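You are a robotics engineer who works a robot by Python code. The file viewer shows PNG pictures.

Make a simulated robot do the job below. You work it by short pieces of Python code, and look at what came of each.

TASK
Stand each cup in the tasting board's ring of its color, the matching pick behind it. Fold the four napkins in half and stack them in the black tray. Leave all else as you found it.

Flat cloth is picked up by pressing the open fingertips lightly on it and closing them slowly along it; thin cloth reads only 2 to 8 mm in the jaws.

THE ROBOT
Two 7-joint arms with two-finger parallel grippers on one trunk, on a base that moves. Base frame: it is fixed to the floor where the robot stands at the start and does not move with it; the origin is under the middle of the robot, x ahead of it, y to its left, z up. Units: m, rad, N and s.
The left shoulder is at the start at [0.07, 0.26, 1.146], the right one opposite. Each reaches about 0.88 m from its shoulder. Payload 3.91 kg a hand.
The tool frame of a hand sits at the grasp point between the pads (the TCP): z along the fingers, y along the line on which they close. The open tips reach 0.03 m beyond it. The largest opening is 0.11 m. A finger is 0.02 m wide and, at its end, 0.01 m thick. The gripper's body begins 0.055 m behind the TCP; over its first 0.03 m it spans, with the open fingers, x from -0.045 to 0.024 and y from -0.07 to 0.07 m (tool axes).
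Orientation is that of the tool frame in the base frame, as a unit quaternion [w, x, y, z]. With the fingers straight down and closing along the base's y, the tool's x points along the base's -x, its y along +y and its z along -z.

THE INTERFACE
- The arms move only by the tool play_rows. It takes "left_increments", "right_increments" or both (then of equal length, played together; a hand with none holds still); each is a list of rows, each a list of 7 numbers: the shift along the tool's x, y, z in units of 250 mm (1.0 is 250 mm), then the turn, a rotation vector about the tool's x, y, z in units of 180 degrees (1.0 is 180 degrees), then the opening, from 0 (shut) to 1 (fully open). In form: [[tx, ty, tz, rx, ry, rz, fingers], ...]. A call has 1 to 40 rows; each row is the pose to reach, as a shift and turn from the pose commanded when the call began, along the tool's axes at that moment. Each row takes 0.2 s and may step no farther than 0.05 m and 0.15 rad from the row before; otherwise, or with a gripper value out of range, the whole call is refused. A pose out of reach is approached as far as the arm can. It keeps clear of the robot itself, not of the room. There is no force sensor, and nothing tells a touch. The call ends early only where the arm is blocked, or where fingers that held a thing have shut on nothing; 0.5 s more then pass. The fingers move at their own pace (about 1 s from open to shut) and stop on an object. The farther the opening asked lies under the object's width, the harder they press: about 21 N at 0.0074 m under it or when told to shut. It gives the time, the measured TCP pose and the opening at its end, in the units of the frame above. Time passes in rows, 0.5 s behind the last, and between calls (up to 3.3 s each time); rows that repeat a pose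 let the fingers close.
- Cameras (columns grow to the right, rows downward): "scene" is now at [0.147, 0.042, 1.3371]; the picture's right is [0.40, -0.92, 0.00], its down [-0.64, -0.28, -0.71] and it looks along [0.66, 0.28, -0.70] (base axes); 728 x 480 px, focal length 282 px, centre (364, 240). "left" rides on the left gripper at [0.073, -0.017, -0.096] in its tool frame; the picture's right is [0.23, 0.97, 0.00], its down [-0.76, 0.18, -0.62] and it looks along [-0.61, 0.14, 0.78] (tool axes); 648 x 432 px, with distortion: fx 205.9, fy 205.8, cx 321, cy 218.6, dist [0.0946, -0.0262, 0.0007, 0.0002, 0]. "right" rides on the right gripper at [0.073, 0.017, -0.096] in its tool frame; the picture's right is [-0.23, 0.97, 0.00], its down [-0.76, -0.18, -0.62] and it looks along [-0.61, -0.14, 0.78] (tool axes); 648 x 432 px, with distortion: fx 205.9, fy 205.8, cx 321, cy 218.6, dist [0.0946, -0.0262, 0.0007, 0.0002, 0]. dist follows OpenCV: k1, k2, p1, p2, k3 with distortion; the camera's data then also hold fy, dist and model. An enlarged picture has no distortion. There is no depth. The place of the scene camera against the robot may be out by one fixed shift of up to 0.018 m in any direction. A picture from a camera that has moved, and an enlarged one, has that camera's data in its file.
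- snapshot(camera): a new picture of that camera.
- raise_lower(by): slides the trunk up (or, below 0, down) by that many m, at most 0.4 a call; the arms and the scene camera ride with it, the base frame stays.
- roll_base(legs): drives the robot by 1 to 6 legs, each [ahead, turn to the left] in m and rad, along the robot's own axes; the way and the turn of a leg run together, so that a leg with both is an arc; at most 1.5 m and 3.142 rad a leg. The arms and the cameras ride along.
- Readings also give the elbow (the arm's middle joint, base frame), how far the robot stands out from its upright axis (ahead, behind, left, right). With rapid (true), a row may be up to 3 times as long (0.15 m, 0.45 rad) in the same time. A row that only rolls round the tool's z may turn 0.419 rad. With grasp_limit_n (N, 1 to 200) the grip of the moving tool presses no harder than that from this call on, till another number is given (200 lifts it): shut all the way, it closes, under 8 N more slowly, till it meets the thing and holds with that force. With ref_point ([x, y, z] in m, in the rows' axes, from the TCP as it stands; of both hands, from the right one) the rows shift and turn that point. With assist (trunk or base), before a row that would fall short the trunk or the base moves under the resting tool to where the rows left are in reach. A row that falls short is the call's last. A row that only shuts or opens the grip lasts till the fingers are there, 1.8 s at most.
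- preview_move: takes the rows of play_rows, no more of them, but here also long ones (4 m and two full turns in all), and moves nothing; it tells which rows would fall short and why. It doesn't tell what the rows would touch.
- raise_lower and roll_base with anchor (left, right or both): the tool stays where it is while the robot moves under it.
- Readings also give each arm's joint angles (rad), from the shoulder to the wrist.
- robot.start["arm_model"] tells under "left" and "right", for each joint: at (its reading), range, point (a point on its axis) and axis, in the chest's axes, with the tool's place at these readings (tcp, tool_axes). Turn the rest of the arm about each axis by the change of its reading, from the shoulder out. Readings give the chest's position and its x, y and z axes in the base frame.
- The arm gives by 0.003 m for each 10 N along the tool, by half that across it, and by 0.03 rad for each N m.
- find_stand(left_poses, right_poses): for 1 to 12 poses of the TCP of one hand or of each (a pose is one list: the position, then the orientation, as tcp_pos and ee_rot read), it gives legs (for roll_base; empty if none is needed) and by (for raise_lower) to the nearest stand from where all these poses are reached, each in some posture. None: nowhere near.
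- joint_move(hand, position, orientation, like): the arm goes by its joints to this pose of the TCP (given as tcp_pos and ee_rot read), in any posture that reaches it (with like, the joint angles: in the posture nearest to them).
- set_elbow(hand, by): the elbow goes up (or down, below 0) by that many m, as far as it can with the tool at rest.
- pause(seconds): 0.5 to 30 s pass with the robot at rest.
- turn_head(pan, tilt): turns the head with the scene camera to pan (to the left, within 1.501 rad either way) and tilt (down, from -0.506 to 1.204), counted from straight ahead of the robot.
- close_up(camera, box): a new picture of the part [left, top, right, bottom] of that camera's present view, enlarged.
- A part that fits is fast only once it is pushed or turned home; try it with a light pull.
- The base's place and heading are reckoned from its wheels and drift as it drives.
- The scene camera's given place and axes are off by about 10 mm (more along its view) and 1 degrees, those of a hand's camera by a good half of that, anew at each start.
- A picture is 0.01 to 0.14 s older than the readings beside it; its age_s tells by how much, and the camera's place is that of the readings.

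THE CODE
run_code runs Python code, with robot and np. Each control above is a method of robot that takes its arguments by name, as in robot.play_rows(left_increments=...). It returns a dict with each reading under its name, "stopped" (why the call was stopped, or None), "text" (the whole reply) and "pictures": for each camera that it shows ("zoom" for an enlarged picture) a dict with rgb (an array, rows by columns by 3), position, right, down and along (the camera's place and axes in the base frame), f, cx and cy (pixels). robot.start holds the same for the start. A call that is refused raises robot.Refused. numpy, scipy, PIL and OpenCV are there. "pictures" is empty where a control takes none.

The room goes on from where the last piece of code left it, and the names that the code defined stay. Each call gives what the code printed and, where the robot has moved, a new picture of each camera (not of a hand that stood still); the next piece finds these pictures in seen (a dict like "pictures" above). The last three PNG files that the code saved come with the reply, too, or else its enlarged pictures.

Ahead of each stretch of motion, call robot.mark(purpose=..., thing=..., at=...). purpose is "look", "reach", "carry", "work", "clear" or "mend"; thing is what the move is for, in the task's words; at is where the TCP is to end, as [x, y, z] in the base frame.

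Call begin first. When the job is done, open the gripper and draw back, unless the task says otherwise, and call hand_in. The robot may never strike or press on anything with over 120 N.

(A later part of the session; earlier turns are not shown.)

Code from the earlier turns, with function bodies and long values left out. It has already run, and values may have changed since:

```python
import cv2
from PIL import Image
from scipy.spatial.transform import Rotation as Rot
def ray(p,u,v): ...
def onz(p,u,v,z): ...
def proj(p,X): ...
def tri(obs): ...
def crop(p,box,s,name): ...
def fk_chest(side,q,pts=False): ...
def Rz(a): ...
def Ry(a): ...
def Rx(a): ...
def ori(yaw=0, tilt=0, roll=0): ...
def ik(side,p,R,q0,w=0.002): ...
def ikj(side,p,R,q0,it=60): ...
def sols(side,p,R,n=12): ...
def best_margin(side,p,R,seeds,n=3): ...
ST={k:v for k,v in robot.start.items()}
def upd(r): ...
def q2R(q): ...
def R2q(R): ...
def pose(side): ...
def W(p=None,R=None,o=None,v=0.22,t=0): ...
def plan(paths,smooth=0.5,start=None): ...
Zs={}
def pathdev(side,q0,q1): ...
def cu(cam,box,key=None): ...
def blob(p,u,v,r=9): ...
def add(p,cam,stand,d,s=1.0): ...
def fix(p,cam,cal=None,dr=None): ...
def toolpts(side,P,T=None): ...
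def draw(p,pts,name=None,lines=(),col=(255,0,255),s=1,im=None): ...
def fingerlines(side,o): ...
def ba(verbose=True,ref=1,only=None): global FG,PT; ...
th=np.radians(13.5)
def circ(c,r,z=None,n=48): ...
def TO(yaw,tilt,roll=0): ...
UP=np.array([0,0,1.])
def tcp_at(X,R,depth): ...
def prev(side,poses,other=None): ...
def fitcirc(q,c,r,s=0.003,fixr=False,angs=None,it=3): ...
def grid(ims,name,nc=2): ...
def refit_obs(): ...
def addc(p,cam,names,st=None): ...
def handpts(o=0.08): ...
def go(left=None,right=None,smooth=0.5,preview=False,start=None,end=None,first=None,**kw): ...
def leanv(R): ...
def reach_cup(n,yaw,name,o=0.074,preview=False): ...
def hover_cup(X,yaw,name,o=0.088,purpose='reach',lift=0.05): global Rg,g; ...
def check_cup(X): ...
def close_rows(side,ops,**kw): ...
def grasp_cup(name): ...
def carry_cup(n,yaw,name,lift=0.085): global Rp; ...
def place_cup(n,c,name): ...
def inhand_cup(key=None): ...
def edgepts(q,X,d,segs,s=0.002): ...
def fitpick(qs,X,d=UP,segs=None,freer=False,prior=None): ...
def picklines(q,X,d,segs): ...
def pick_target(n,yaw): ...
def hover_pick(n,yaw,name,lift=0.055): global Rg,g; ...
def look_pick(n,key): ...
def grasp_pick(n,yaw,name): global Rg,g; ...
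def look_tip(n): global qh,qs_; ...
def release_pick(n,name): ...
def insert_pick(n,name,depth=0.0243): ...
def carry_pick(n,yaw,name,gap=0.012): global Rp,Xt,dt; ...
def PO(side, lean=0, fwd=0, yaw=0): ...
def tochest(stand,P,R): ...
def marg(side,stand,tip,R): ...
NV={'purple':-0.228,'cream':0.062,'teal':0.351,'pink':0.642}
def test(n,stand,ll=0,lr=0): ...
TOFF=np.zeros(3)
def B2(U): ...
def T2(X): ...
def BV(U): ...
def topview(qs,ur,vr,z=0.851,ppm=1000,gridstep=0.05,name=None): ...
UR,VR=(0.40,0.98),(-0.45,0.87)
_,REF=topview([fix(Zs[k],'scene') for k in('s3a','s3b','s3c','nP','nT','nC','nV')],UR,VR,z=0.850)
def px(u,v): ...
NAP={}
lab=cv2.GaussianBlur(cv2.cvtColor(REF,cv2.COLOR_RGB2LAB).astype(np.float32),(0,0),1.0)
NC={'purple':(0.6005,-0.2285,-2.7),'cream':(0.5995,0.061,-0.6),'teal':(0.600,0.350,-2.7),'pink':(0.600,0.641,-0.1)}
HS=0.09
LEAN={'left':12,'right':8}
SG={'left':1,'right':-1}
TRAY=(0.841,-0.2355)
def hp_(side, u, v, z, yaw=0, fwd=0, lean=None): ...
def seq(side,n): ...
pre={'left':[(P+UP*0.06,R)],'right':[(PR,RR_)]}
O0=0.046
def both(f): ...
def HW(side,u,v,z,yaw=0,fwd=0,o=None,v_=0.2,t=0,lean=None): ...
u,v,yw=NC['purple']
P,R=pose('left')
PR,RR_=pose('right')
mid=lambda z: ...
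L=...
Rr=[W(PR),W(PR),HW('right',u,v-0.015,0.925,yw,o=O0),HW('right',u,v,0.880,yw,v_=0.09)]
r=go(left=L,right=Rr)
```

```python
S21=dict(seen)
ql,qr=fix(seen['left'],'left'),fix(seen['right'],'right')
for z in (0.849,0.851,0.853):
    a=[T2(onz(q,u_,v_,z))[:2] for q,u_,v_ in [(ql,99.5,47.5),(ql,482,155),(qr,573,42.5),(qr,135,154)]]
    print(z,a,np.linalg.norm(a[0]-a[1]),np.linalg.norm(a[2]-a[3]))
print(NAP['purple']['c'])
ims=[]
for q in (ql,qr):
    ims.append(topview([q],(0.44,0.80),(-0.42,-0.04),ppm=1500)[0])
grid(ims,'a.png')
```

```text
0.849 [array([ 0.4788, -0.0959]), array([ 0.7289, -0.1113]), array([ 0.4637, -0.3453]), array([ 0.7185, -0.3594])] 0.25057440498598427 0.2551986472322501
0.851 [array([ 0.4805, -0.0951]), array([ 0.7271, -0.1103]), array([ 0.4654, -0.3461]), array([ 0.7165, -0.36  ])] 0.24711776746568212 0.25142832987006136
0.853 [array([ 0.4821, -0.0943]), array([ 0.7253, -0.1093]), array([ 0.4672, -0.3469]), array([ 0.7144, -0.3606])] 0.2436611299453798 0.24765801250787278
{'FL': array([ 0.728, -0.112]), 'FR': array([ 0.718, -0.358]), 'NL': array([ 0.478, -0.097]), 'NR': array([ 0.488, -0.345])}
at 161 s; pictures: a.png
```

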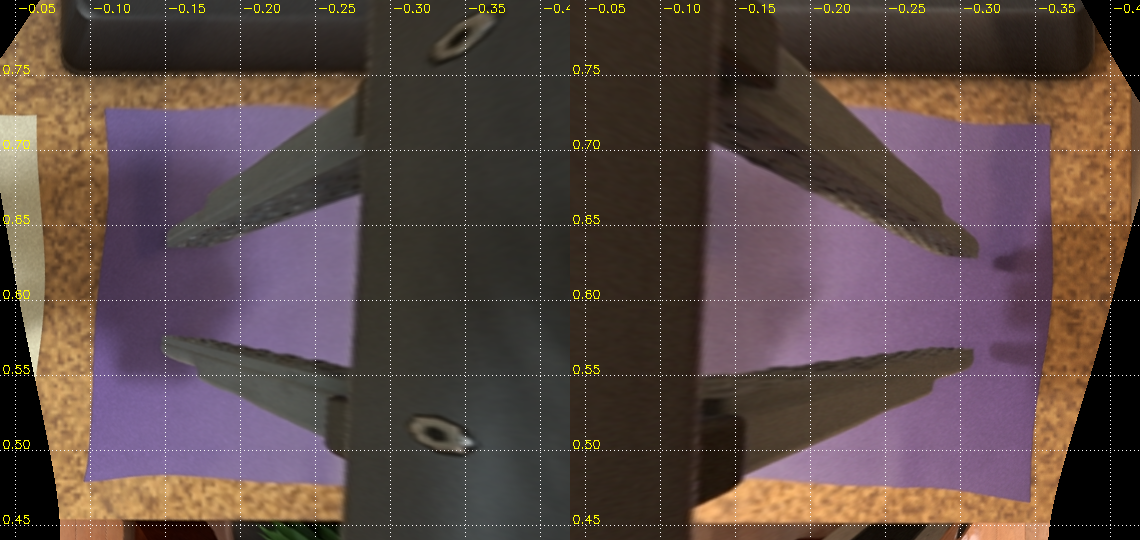

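```python
NC['purple']=(0.599,-0.2285,-2.8); u,v,yw=NC['purple']
def lowest(side):
    P,R=pose(side); o=ST[side+'_opening']
    return [round(float(min((P+R@[x,y,0.03])[2] for x in(-.01,.01))),4) for y in(-o/2,o/2)]
def press(u,v,yw,zlow,name):
    zz={s:zlow+0.01*np.sin(np.radians(LEAN[s])) for s in SG}
    robot.mark(purpose='reach',thing=name,at=hp_('left',u,v,zz['left'],yw)[0].tolist())
    r=go(**both(lambda s:[HW(s,u,v,zz[s]+0.008,yw,v_=0.06),HW(s,u,v,zz[s],yw,v_=0.02)]),smooth=0.4)
    for s in SG:
        p,R=hp_(s,u,v,zz[s],yw); print(s,'err',(Rz(-th)@(pose(s)[0]-p)*1000).round(1),Rot.from_matrix(pose(s)[1]@R.T).as_rotvec().round(3),'tips z',lowest(s))
    return r
r=press(u,v,yw,0.8485,'purple napkin')
```

```text
left tcp(uv) [ 0.6038 -0.1329  0.8825] open 0.0463 q [1.262, -0.141, -1.798, 1.304, -1.1, -0.253, 1.587]
right tcp(uv) [ 0.595  -0.3228  0.882 ] open 0.0458 q [1.22, 0.735, -1.646, 1.613, -1.176, -0.159, 0.632]
left err [ 0.1 -0.5  2.6] [ 0.     0.001 -0.   ] tips z [0.8511, 0.8511]
right err [ 0.6 -0.3  2.4] [ 0.001 -0.003  0.003] tips z [0.851, 0.8508]
at 162 s; pictures: scene, right, left
```

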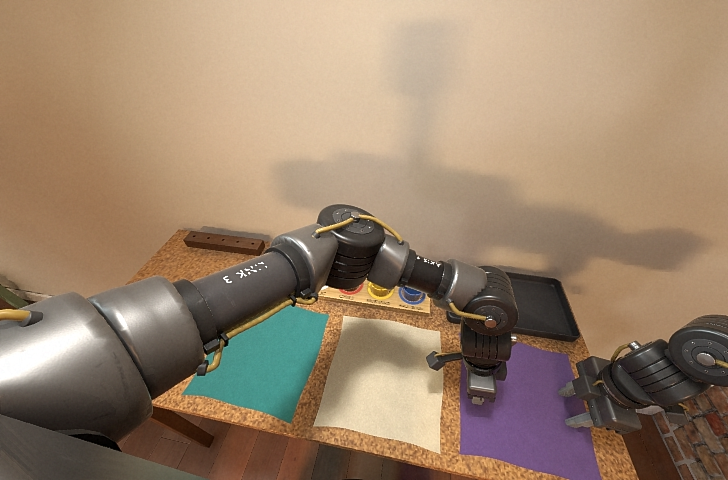

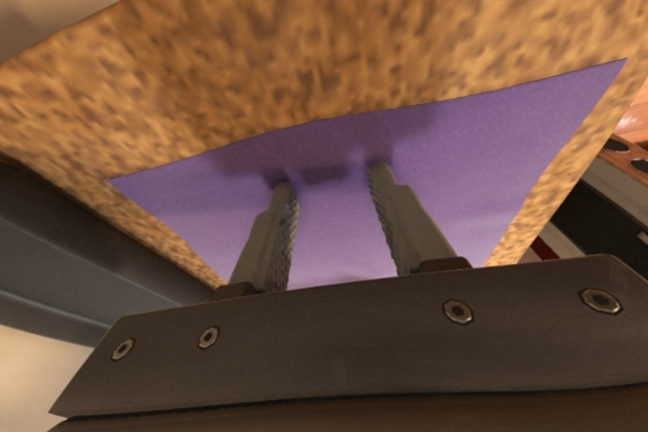

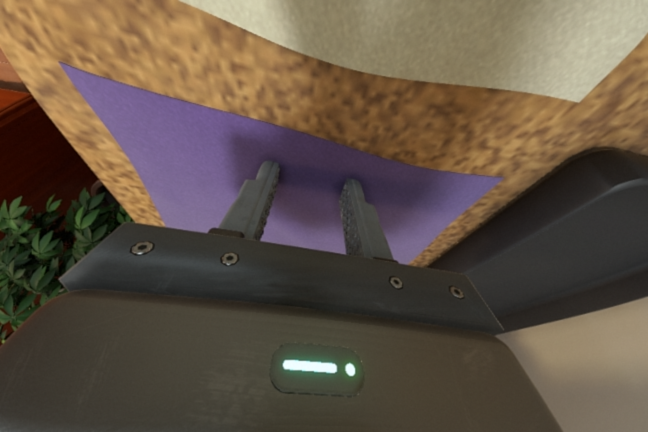

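```python
def pinch(name):
    robot.mark(purpose='work',thing=name,at=list(ST['left_tcp_pos']))
    r=close_rows(['left','right'],[0.041,0.036,0.031,0.026,0.021,0.016,0.011,0.006,0.0],grasp_limit_n=200)
    for s in SG: print(s,T2(pose(s)[0]),lowest(s))
    a=cu('left',[190,90,450,263]);b=cu('right',[190,90,450,263]); grid([a['rgb'],b['rgb']],'a.png'); return r
r=pinch('purple napkin')
```

```text
left open 0.0018
right open 0.0018
left [ 0.6044 -0.1329  0.8824] [0.851, 0.851]
right [ 0.5942 -0.3223  0.8819] [0.8508, 0.8508]
at 165 s; pictures: scene, right, left, a.png
```

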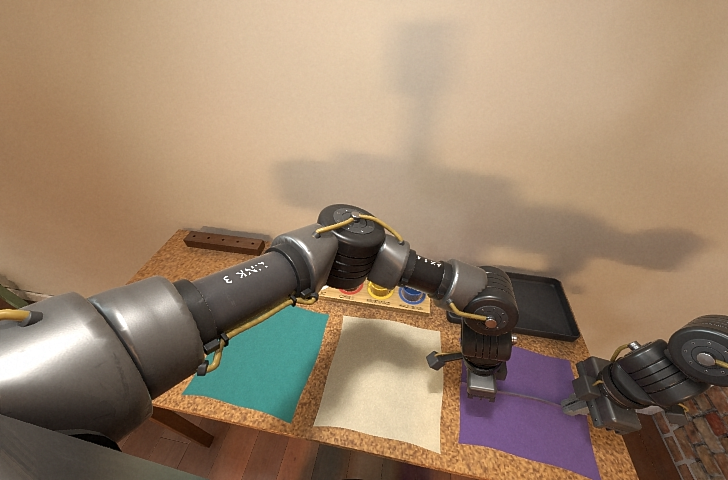

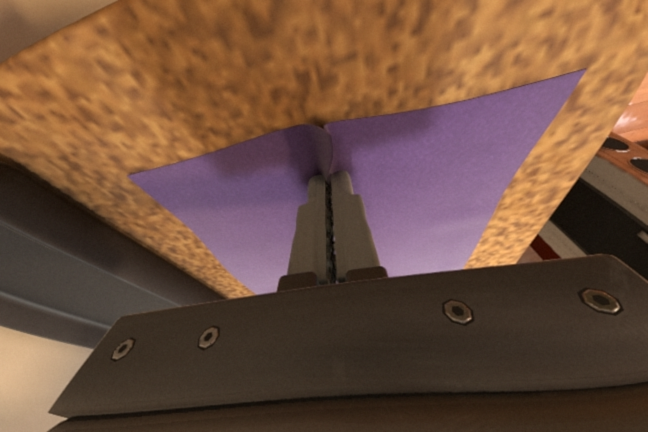

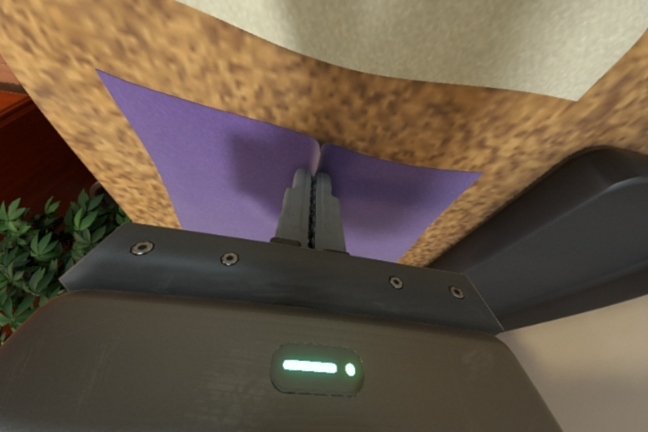

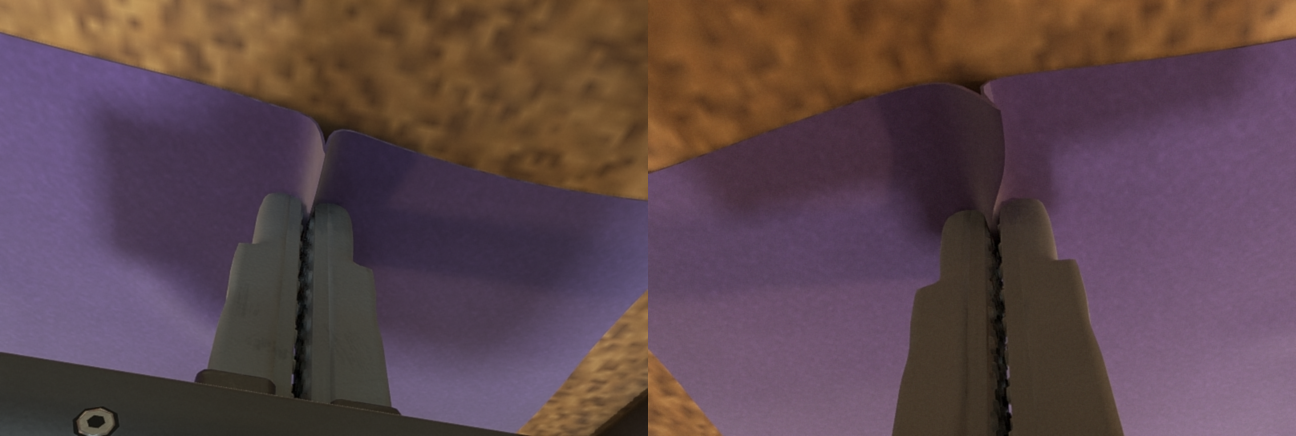

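```python
ql,qr=fix(seen['left'],'left'),fix(seen['right'],'right')
a=[T2(onz(q,u_,v_,0.8505))[:2] for q,u_,v_ in [(ql,96,69),(ql,482,172),(qr,586,68),(qr,129,174)]]
print(a,(a[0]+a[1])/2,(a[2]+a[3])/2)
p=cu('scene',[420,320,640,465]); topview([fix(p,'scene')],(0.44,0.80),(-0.42,-0.04),ppm=1500,name='b.png'); Image.fromarray(p['rgb']).save('a.png')
```

```text
[array([ 0.4963, -0.0951]), array([ 0.7138, -0.1091]), array([ 0.4789, -0.3456]), array([ 0.7011, -0.3596])] [ 0.605  -0.1021] [ 0.59   -0.3526]
at 165 s; pictures: b.png, a.png
```

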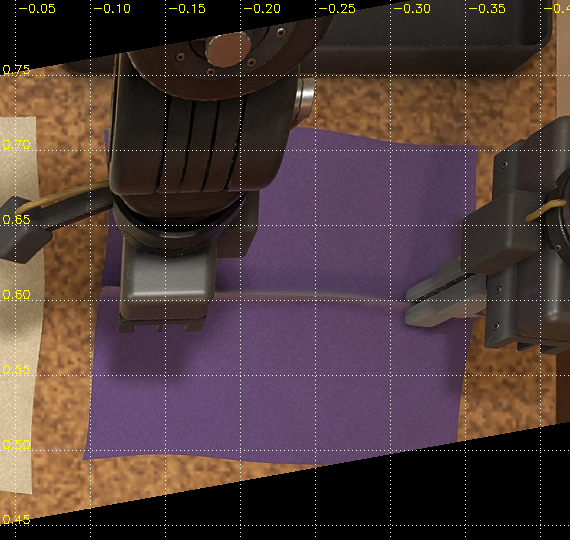

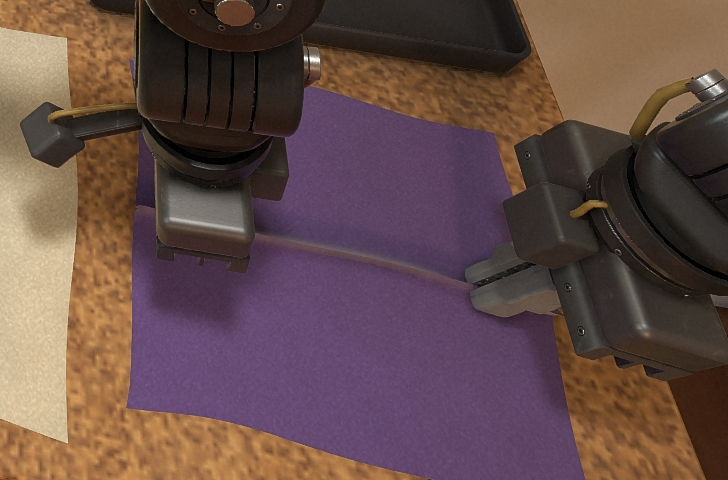

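```python
u,v,yw=NC['purple']
robot.mark(purpose='work',thing='purple napkin (fold in half)',at=hp_('left',u,v,0.99,yw)[0].tolist())
r=go(**both(lambda s:[HW(s,u,v,0.875,yw,v_=0.05),HW(s,u,v,0.975,yw,v_=0.09),HW(s,u+0.02,v,1.015,yw,6,v_=0.1)]))
a=cu('left',[130,20,510,273]);b=cu('right',[130,20,510,273]);c=cu('scene',[440,290,728,480]); grid([a['rgb'],b['rgb'],c['rgb']],'a.png')
```

```text
left tcp(uv) [ 0.6219 -0.1315  1.0423] open 0.0018 q [1.637, -0.12, -1.737, 1.592, -1.229, -0.101, 1.89]
right tcp(uv) [ 0.6115 -0.3218  1.0421] open 0.0018 q [1.642, 0.81, -1.749, 1.904, -1.264, 0.012, 0.894]
at 168 s; pictures: scene, right, left, a.png
```

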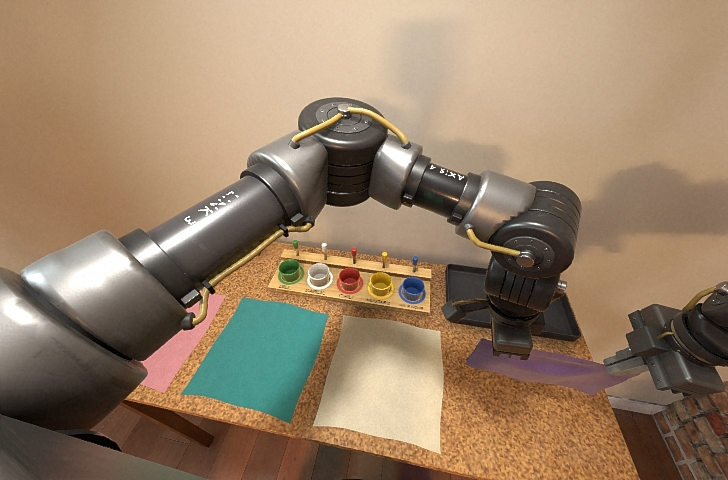

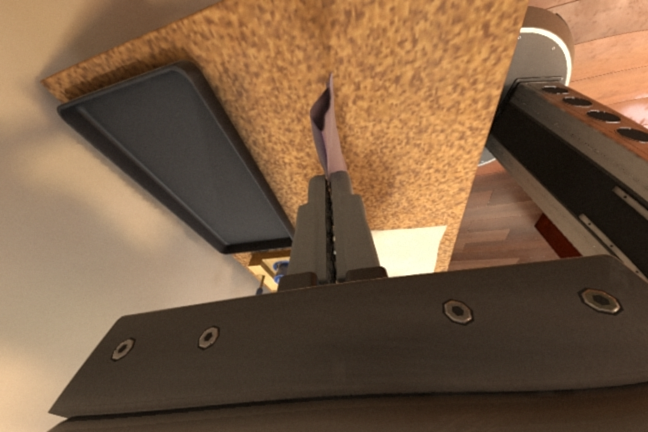

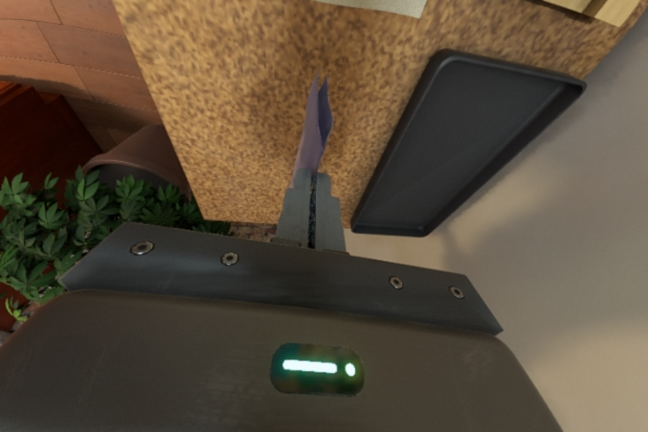

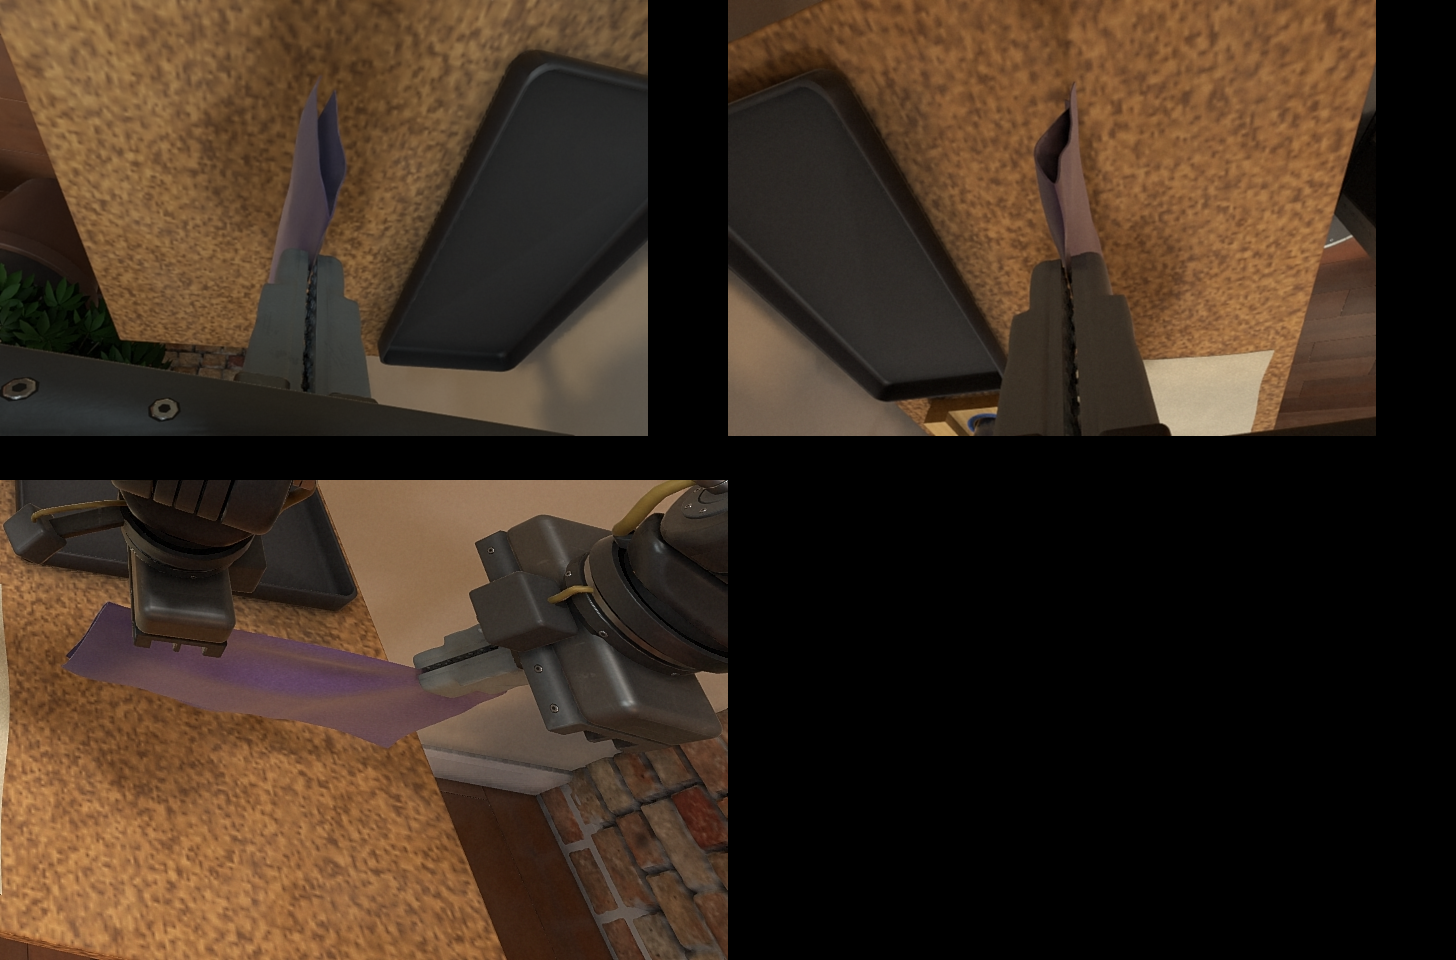

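```python
qa,qb,qc=fix(a,'left'),fix(b,'right'),fix(c,'scene')
for nm,o in [('L near',[(qa,318,79),(qc,64,186)]),('L far',[(qa,336,92),(qc,67,177)]),('R',[(qb,347,80),(qc,389,268)])]:
    X,e=tri(o); print(nm,T2(X),np.round(e,4))
for s in SG: P,R=pose(s); print(s,T2(P+R[:,2]*0.03))
qr=fix(seen['right'],'right')
for z in(0.25,0.3): print('column foot',z,[T2(onz(qr,u_,v_,z)) for u_,v_ in[(517,83),(562,82)]])
```

```text
L near [ 0.629  -0.105   0.8984] [0.0006 0.0006]
L far [ 0.6405 -0.1107  0.8918] [0.0001 0.0001]
R [ 0.6091 -0.3515  0.8969] [0.0009 0.0009]
left [ 0.6246 -0.1379  1.0131]
right [ 0.6147 -0.3178  1.0125]
column foot 0.25 [array([ 0.0969, -0.0068,  0.25  ]), array([-0.0309,  0.0275,  0.25  ])]
column foot 0.3 [array([ 0.1254, -0.0294,  0.3   ]), array([0.0049, 0.0029, 0.3   ])]
at 168 s; pictures: none, as the robot has not moved
```

```python
FW=28; VT=TRAY[1]
robot.mark(purpose='carry',thing='purple napkin',at=hp_('left',0.795,VT,0.872,0,FW)[0].tolist())
r=go(**both(lambda s:[HW(s,0.72,VT,1.025,0,20,v_=0.13),HW(s,0.86,VT,1.02,0,FW,v_=0.13),HW(s,0.897,VT,1.003,0,FW,v_=0.06)]),smooth=0.7)
def look3():
    global qa,qb,qc
    a=cu('left',[130,0,510,253]);b=cu('right',[130,0,510,253]);c=cu('scene',[420,215,620,347]); grid([a['rgb'],b['rgb'],c['rgb']],'a.png')
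    qa,qb,qc=fix(a,'left'),fix(b,'right'),fix(c,'scene')
    for s in SG: P,R=pose(s); print(s,'tips',T2(P+R[:,2]*0.03))
look3()
```

```text
left tcp(uv) [ 0.8832 -0.1393  1.0272] open 0.0018 q [1.574, -0.244, -2.016, 0.681, -0.92, -0.042, 1.216]
right tcp(uv) [ 0.8833 -0.3295  1.0302] open 0.0018 q [1.527, 0.337, -1.773, 0.805, -0.873, 0.124, 0.267]
left tips [ 0.8968 -0.1456  1.0012]
right tips [ 0.8973 -0.3254  1.004 ]
at 172 s; pictures: scene, right, left, a.png
```

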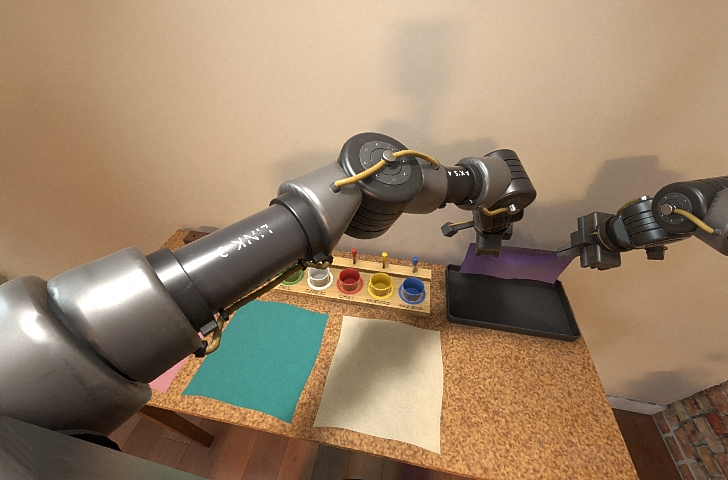

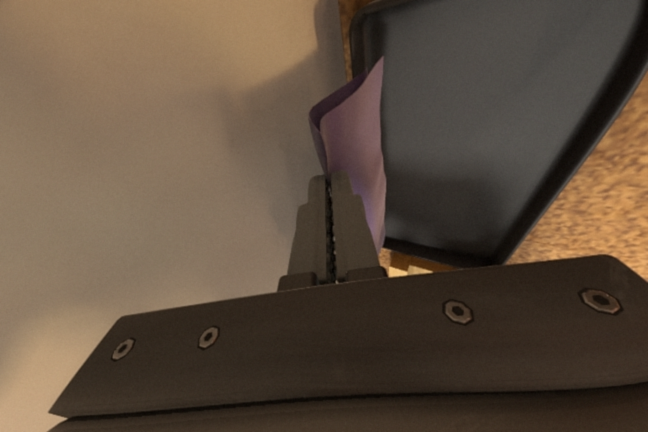

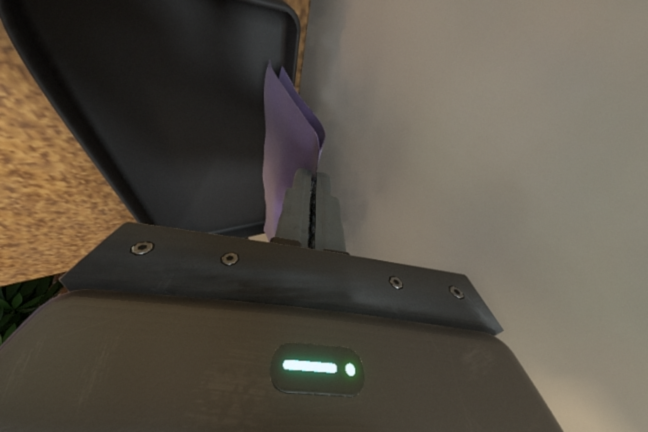

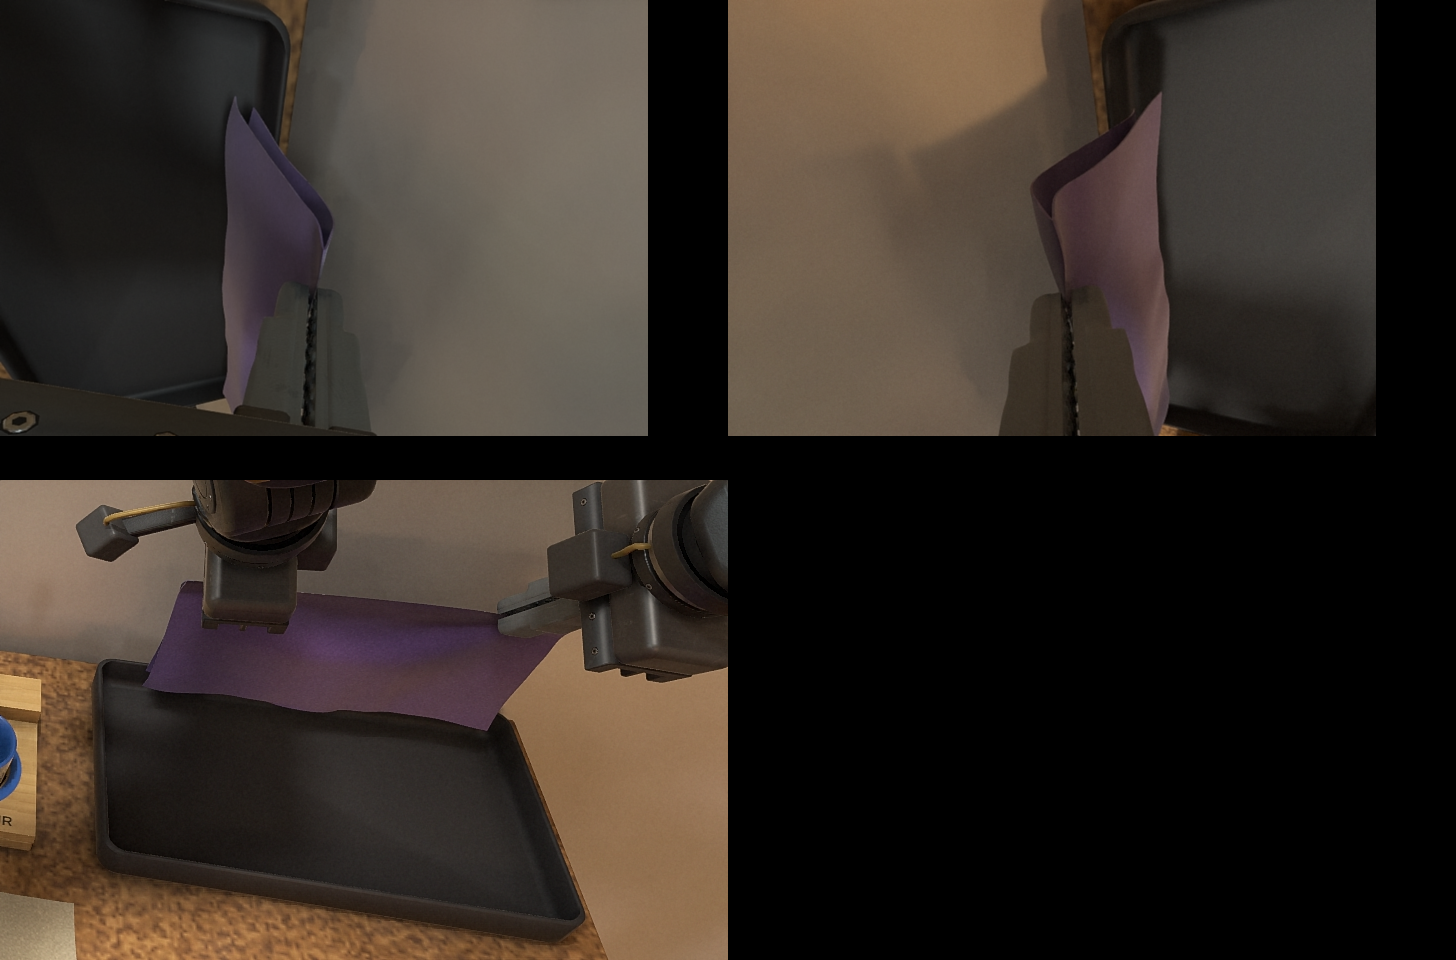

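```python
for nm,o in [('L near',[(qa,235,95),(qc,143,206)]),('L far',[(qa,253,107),(qc,146,191)]),('R near',[(qb,434,91),(qc,487,250)])]:
    X,e=tri(o); print(nm,T2(X),np.round(e,4))
print('R far',T2(onz(qb,406,110,0.889)))
def laypath(s,u0,zf,uend,zend=0.872,fw=28):
    D=u0-uend
    pts=[(0,0.120),(0.14,0.111),(0.32,0.099),(0.53,0.078),(0.75,0.050),(0.90,0.031)]
    return [HW(s,u0-a*D,VT,max(zf+h,zend+0.004),0,fw,v_=0.06) for a,h in pts]+[HW(s,uend,VT,zend,0,fw,v_=0.04)]
go(**both(lambda s:laypath(s,0.901,0.853,0.796)),preview=True);
```

```text
L near [ 0.9042 -0.1144  0.8774] [0.0003 0.0003]
L far [ 0.9097 -0.1146  0.8893] [0. 0.]
R near [ 0.8968 -0.3617  0.8885] [0.0006 0.0006]
R far [ 0.9095 -0.3564  0.889 ]
18 rows: every row is in reach
at 172 s; pictures: scene
```

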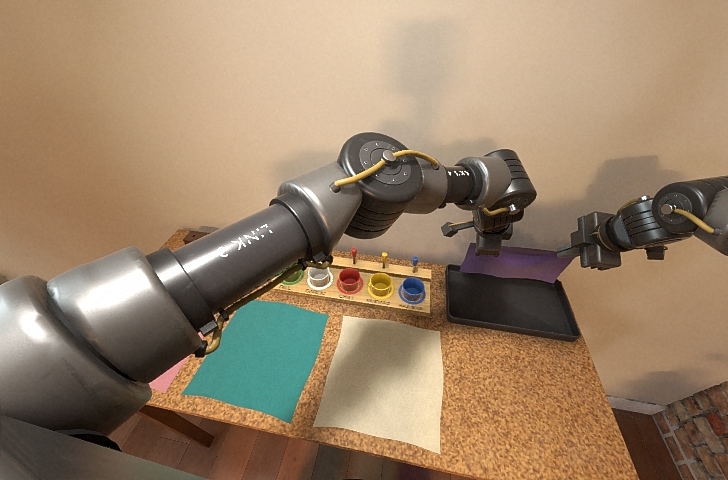

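```python
robot.mark(purpose='carry',thing='purple napkin',at=hp_('left',0.794,VT,0.872,0,FW)[0].tolist())
r=go(**both(lambda s:laypath(s,0.906,0.853,0.794)))
def look3():
    global qa,qb,qc
    a=cu('left',[150,40,600,340]);b=cu('right',[50,40,500,340]);c=cu('scene',[420,235,620,367]); grid([a['rgb'],b['rgb'],c['rgb']],'a.png')
    qa,qb,qc=fix(a,'left'),fix(b,'right'),fix(c,'scene')
    for s in SG: P,R=pose(s); print(s,'tips',T2(P+R[:,2]*0.03))
look3()
```

```text
left tcp(uv) [ 0.78   -0.1404  0.898 ] open 0.0018 q [1.374, -0.206, -2.049, 1.002, -0.84, -0.407, 1.419]
right tcp(uv) [ 0.7801 -0.3296  0.898 ] open 0.0018 q [1.285, 0.581, -1.761, 1.248, -0.653, -0.166, 0.321]
left tips [ 0.7939 -0.1466  0.8722]
right tips [ 0.7941 -0.3254  0.8718]
at 177 s; pictures: scene, right, left, a.png
```

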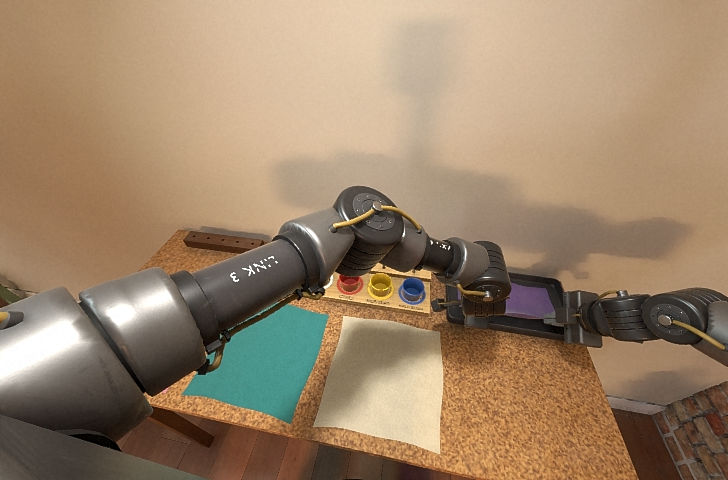

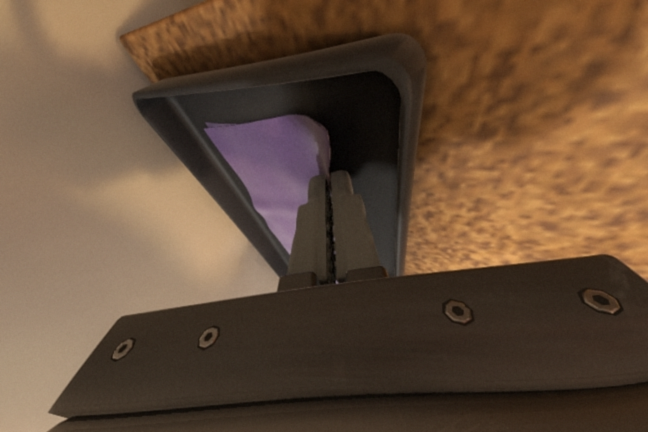

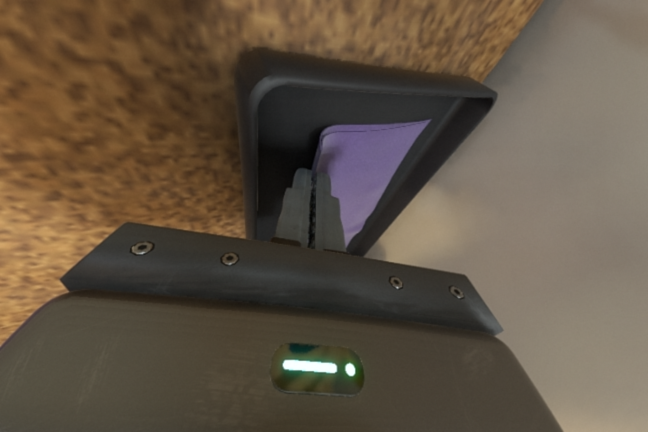

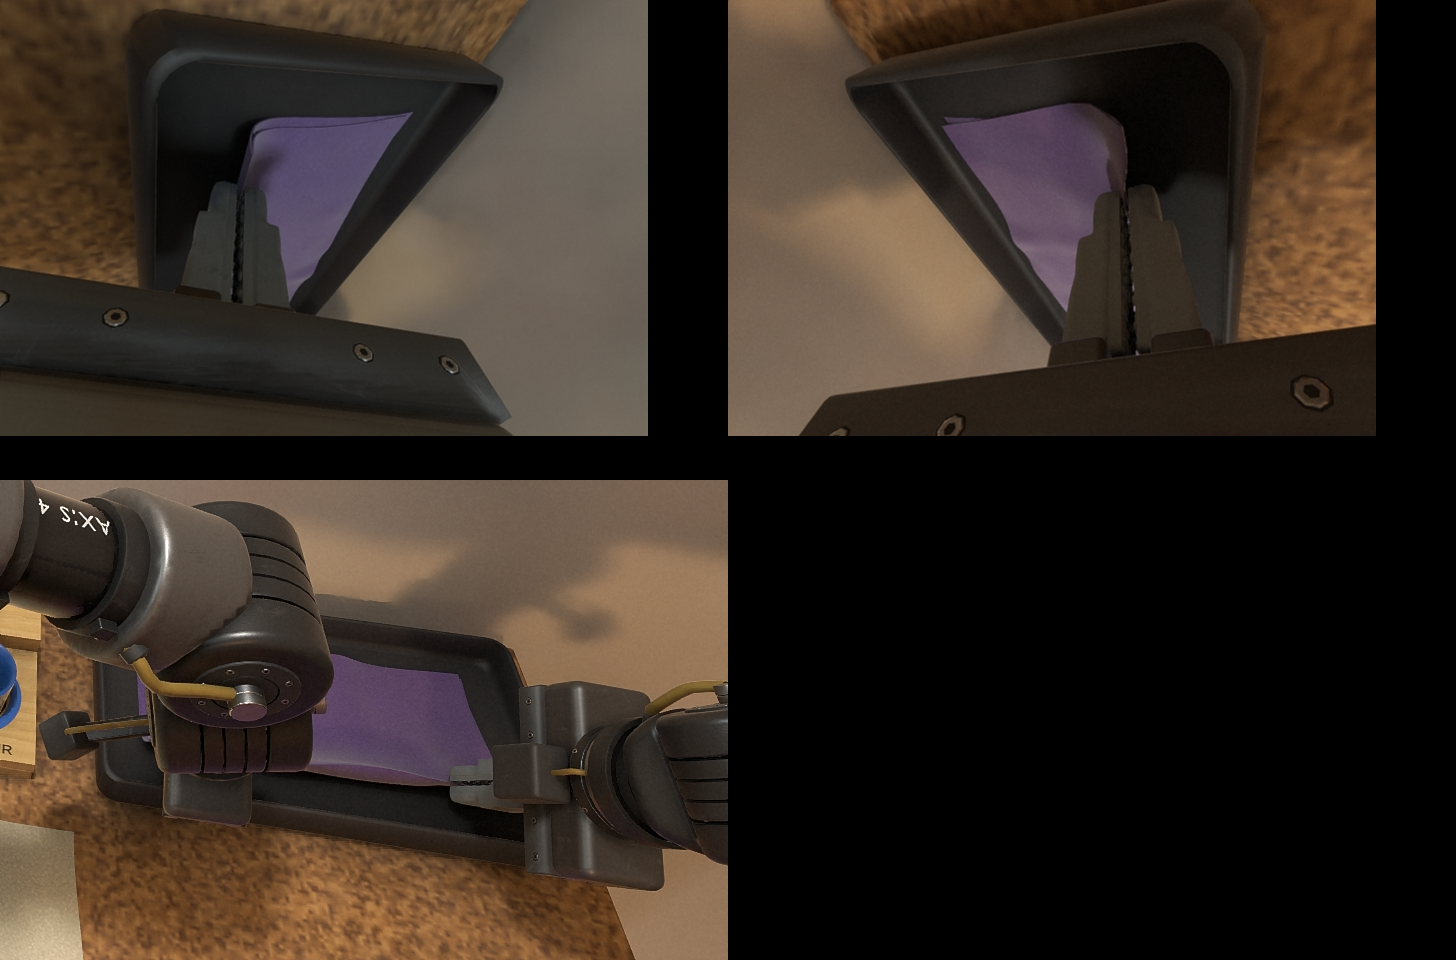

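```python
print(T2(onz(qa,412,113,0.855)),T2(onz(qb,216,118,0.855)),T2(onz(qb,216,125,0.856)),T2(onz(qc,459,194,0.856)))
print(tri([(qb,216,125),(qc,459,194)]))
print(T2(tri([(qb,216,125),(qc,459,194)])[0]))
a=cu('left',[265,100,415,200]);b=cu('right',[240,95,390,195]); grid([a['rgb'],b['rgb']],'a.png')
```

```text
[ 0.9076 -0.1116  0.855 ] [ 0.9023 -0.36    0.855 ] [ 0.9044 -0.3567  0.856 ] [ 0.9063 -0.3586  0.856 ]
(array([ 0.9629, -0.1362,  0.8569]), [0.0008864463057874671, 0.0008864463057873894])
[ 0.9045 -0.3572  0.8569]
at 177 s; pictures: a.png
```

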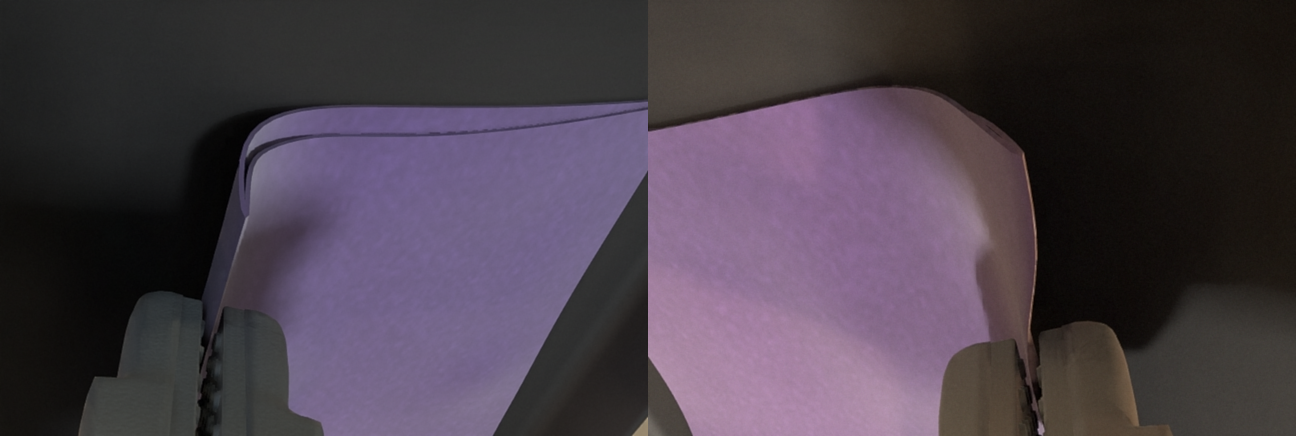

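```python
robot.mark(purpose='clear',thing='purple napkin',at=hp_('left',0.76,VT,0.93,0,FW)[0].tolist())
r=go(**both(lambda s:[HW(s,0.790,VT,0.874,0,FW,v_=0.03)]),smooth=0.2,end=0.014)
a=cu('left',[235,80,460,230]);b=cu('right',[185,80,410,230]);c=cu('scene',[420,235,620,367]); grid([a['rgb'],b['rgb'],c['rgb']],'a.png')
```

```text
left tcp(uv) [ 0.7762 -0.1391  0.8998] open 0.0138 q [1.391, -0.208, -2.072, 1.03, -0.84, -0.394, 1.452]
right tcp(uv) [ 0.7764 -0.3296  0.8999] open 0.0138 q [1.288, 0.592, -1.763, 1.272, -0.658, -0.178, 0.319]
at 178 s; pictures: scene, right, left, a.png
```

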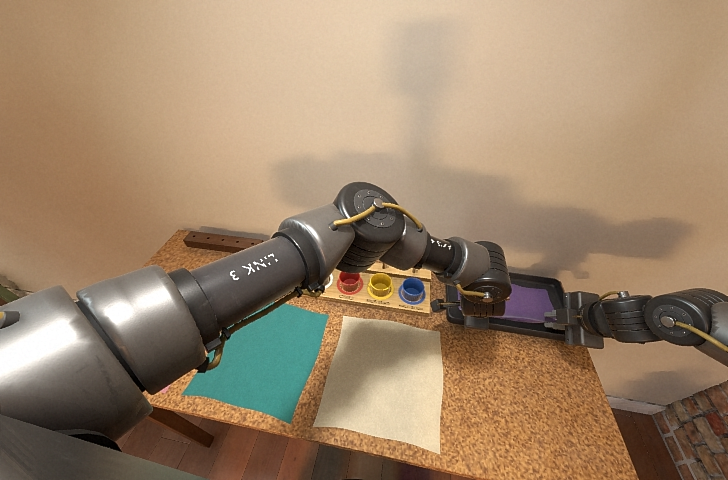

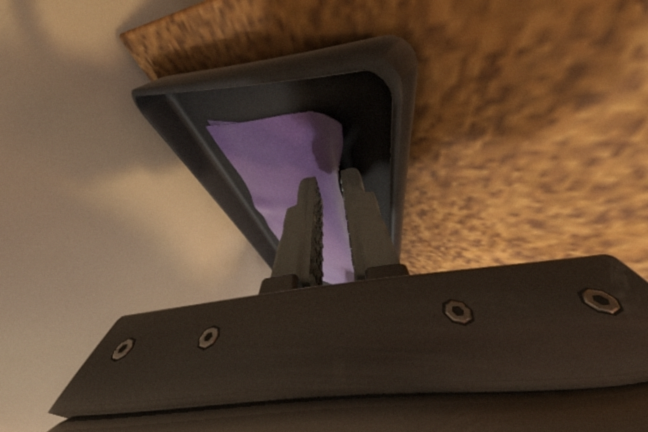

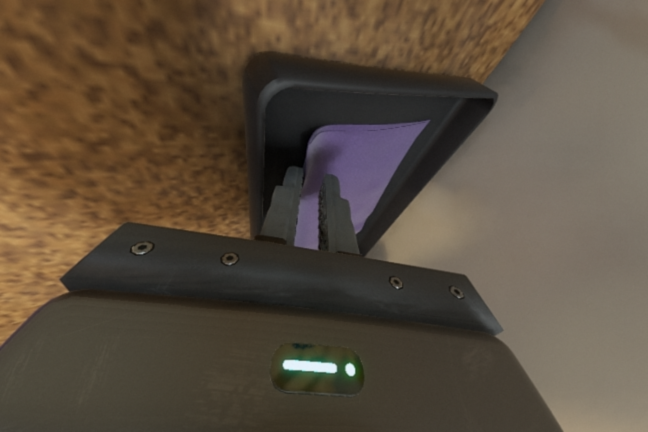

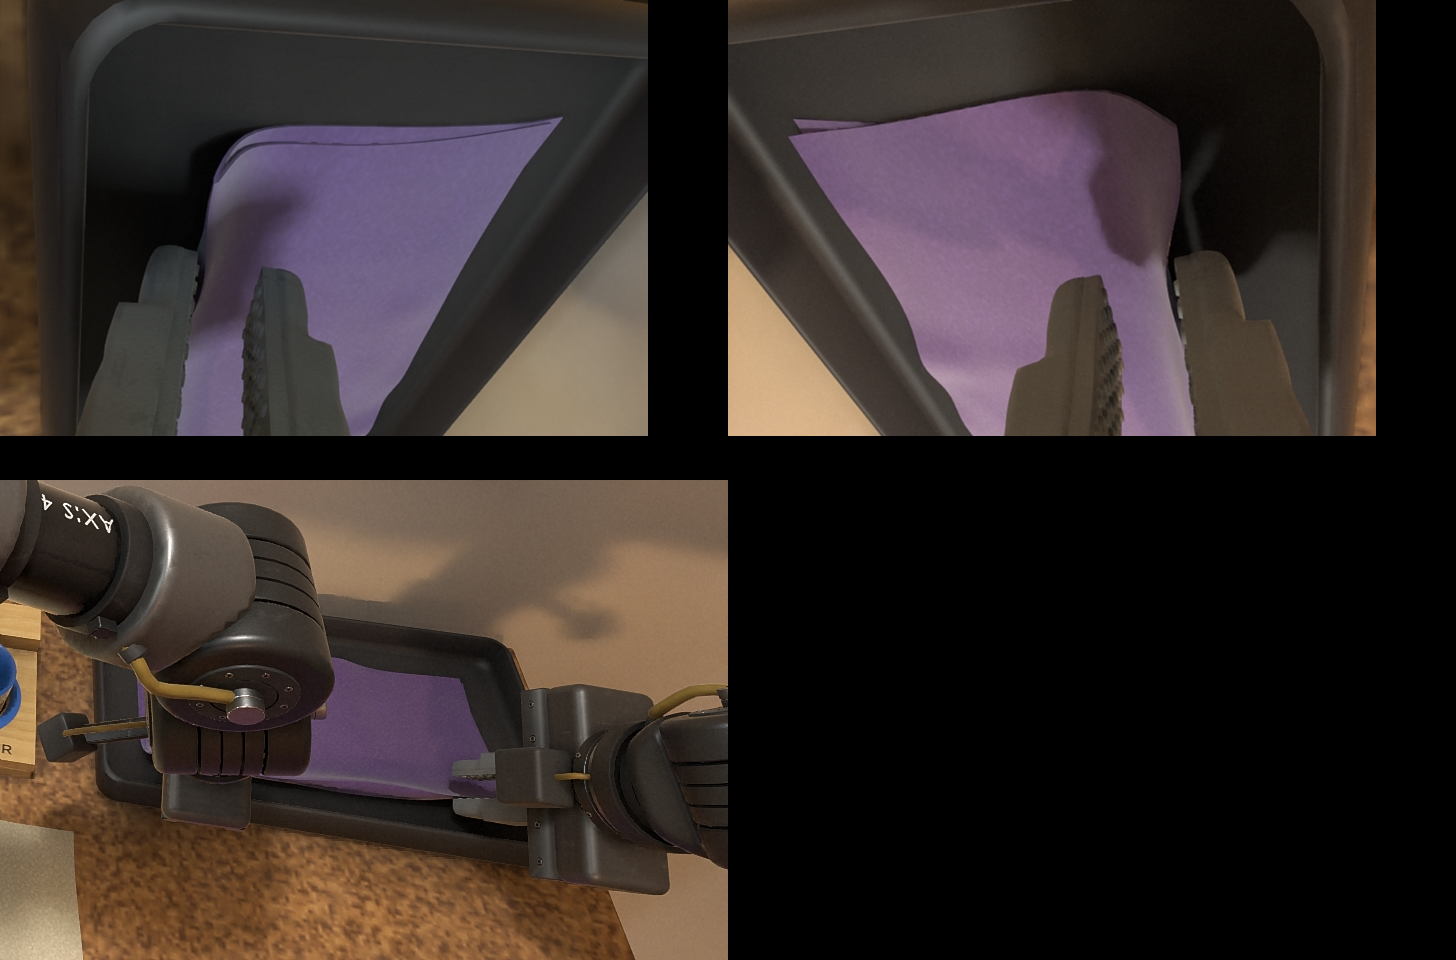

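```python
NC['cream']=(0.5985,0.061,-0.4); u,v,yw=NC['cream']
def leave_to(u,v,yw,name,z0=0.874,preview=False):
    if not preview: robot.mark(purpose='reach',thing=name,at=hp_('left',u,v,0.852,yw)[0].tolist())
    return go(**both(lambda s:[HW(s,0.776,VT,z0+0.018,0,FW,v_=0.04),HW(s,0.745,VT+0.005,0.925,0,FW-3,v_=0.11),HW(s,u+0.01,v-0.02,0.920,yw,0,o=O0,v_=0.19),HW(s,u,v,0.880,yw,v_=0.08)]),preview=preview)
r=leave_to(u,v,yw,'cream napkin',preview=True)
if 'every row' in r['text']:
    r=leave_to(u,v,yw,'cream napkin')
    c=cu('scene',[430,245,600,357]); qc=fix(c,'scene'); grid([c['rgb'],topview([qc],(0.72,0.96),(-0.42,-0.05),z=0.856,ppm=1900)[0]],'a.png')
```

```text
18 rows: every row is in reach
left tcp(uv) [0.6002 0.1574 0.9106] open 0.0458 q [1.381, 0.616, -1.974, 2.152, -0.986, -0.428, 1.635]
right tcp(uv) [ 0.5978 -0.0333  0.9094] open 0.0458 q [1.358, 0.091, -1.838, 1.688, -1.175, -0.209, 1.328]
at 182 s; pictures: scene, right, left, a.png
```

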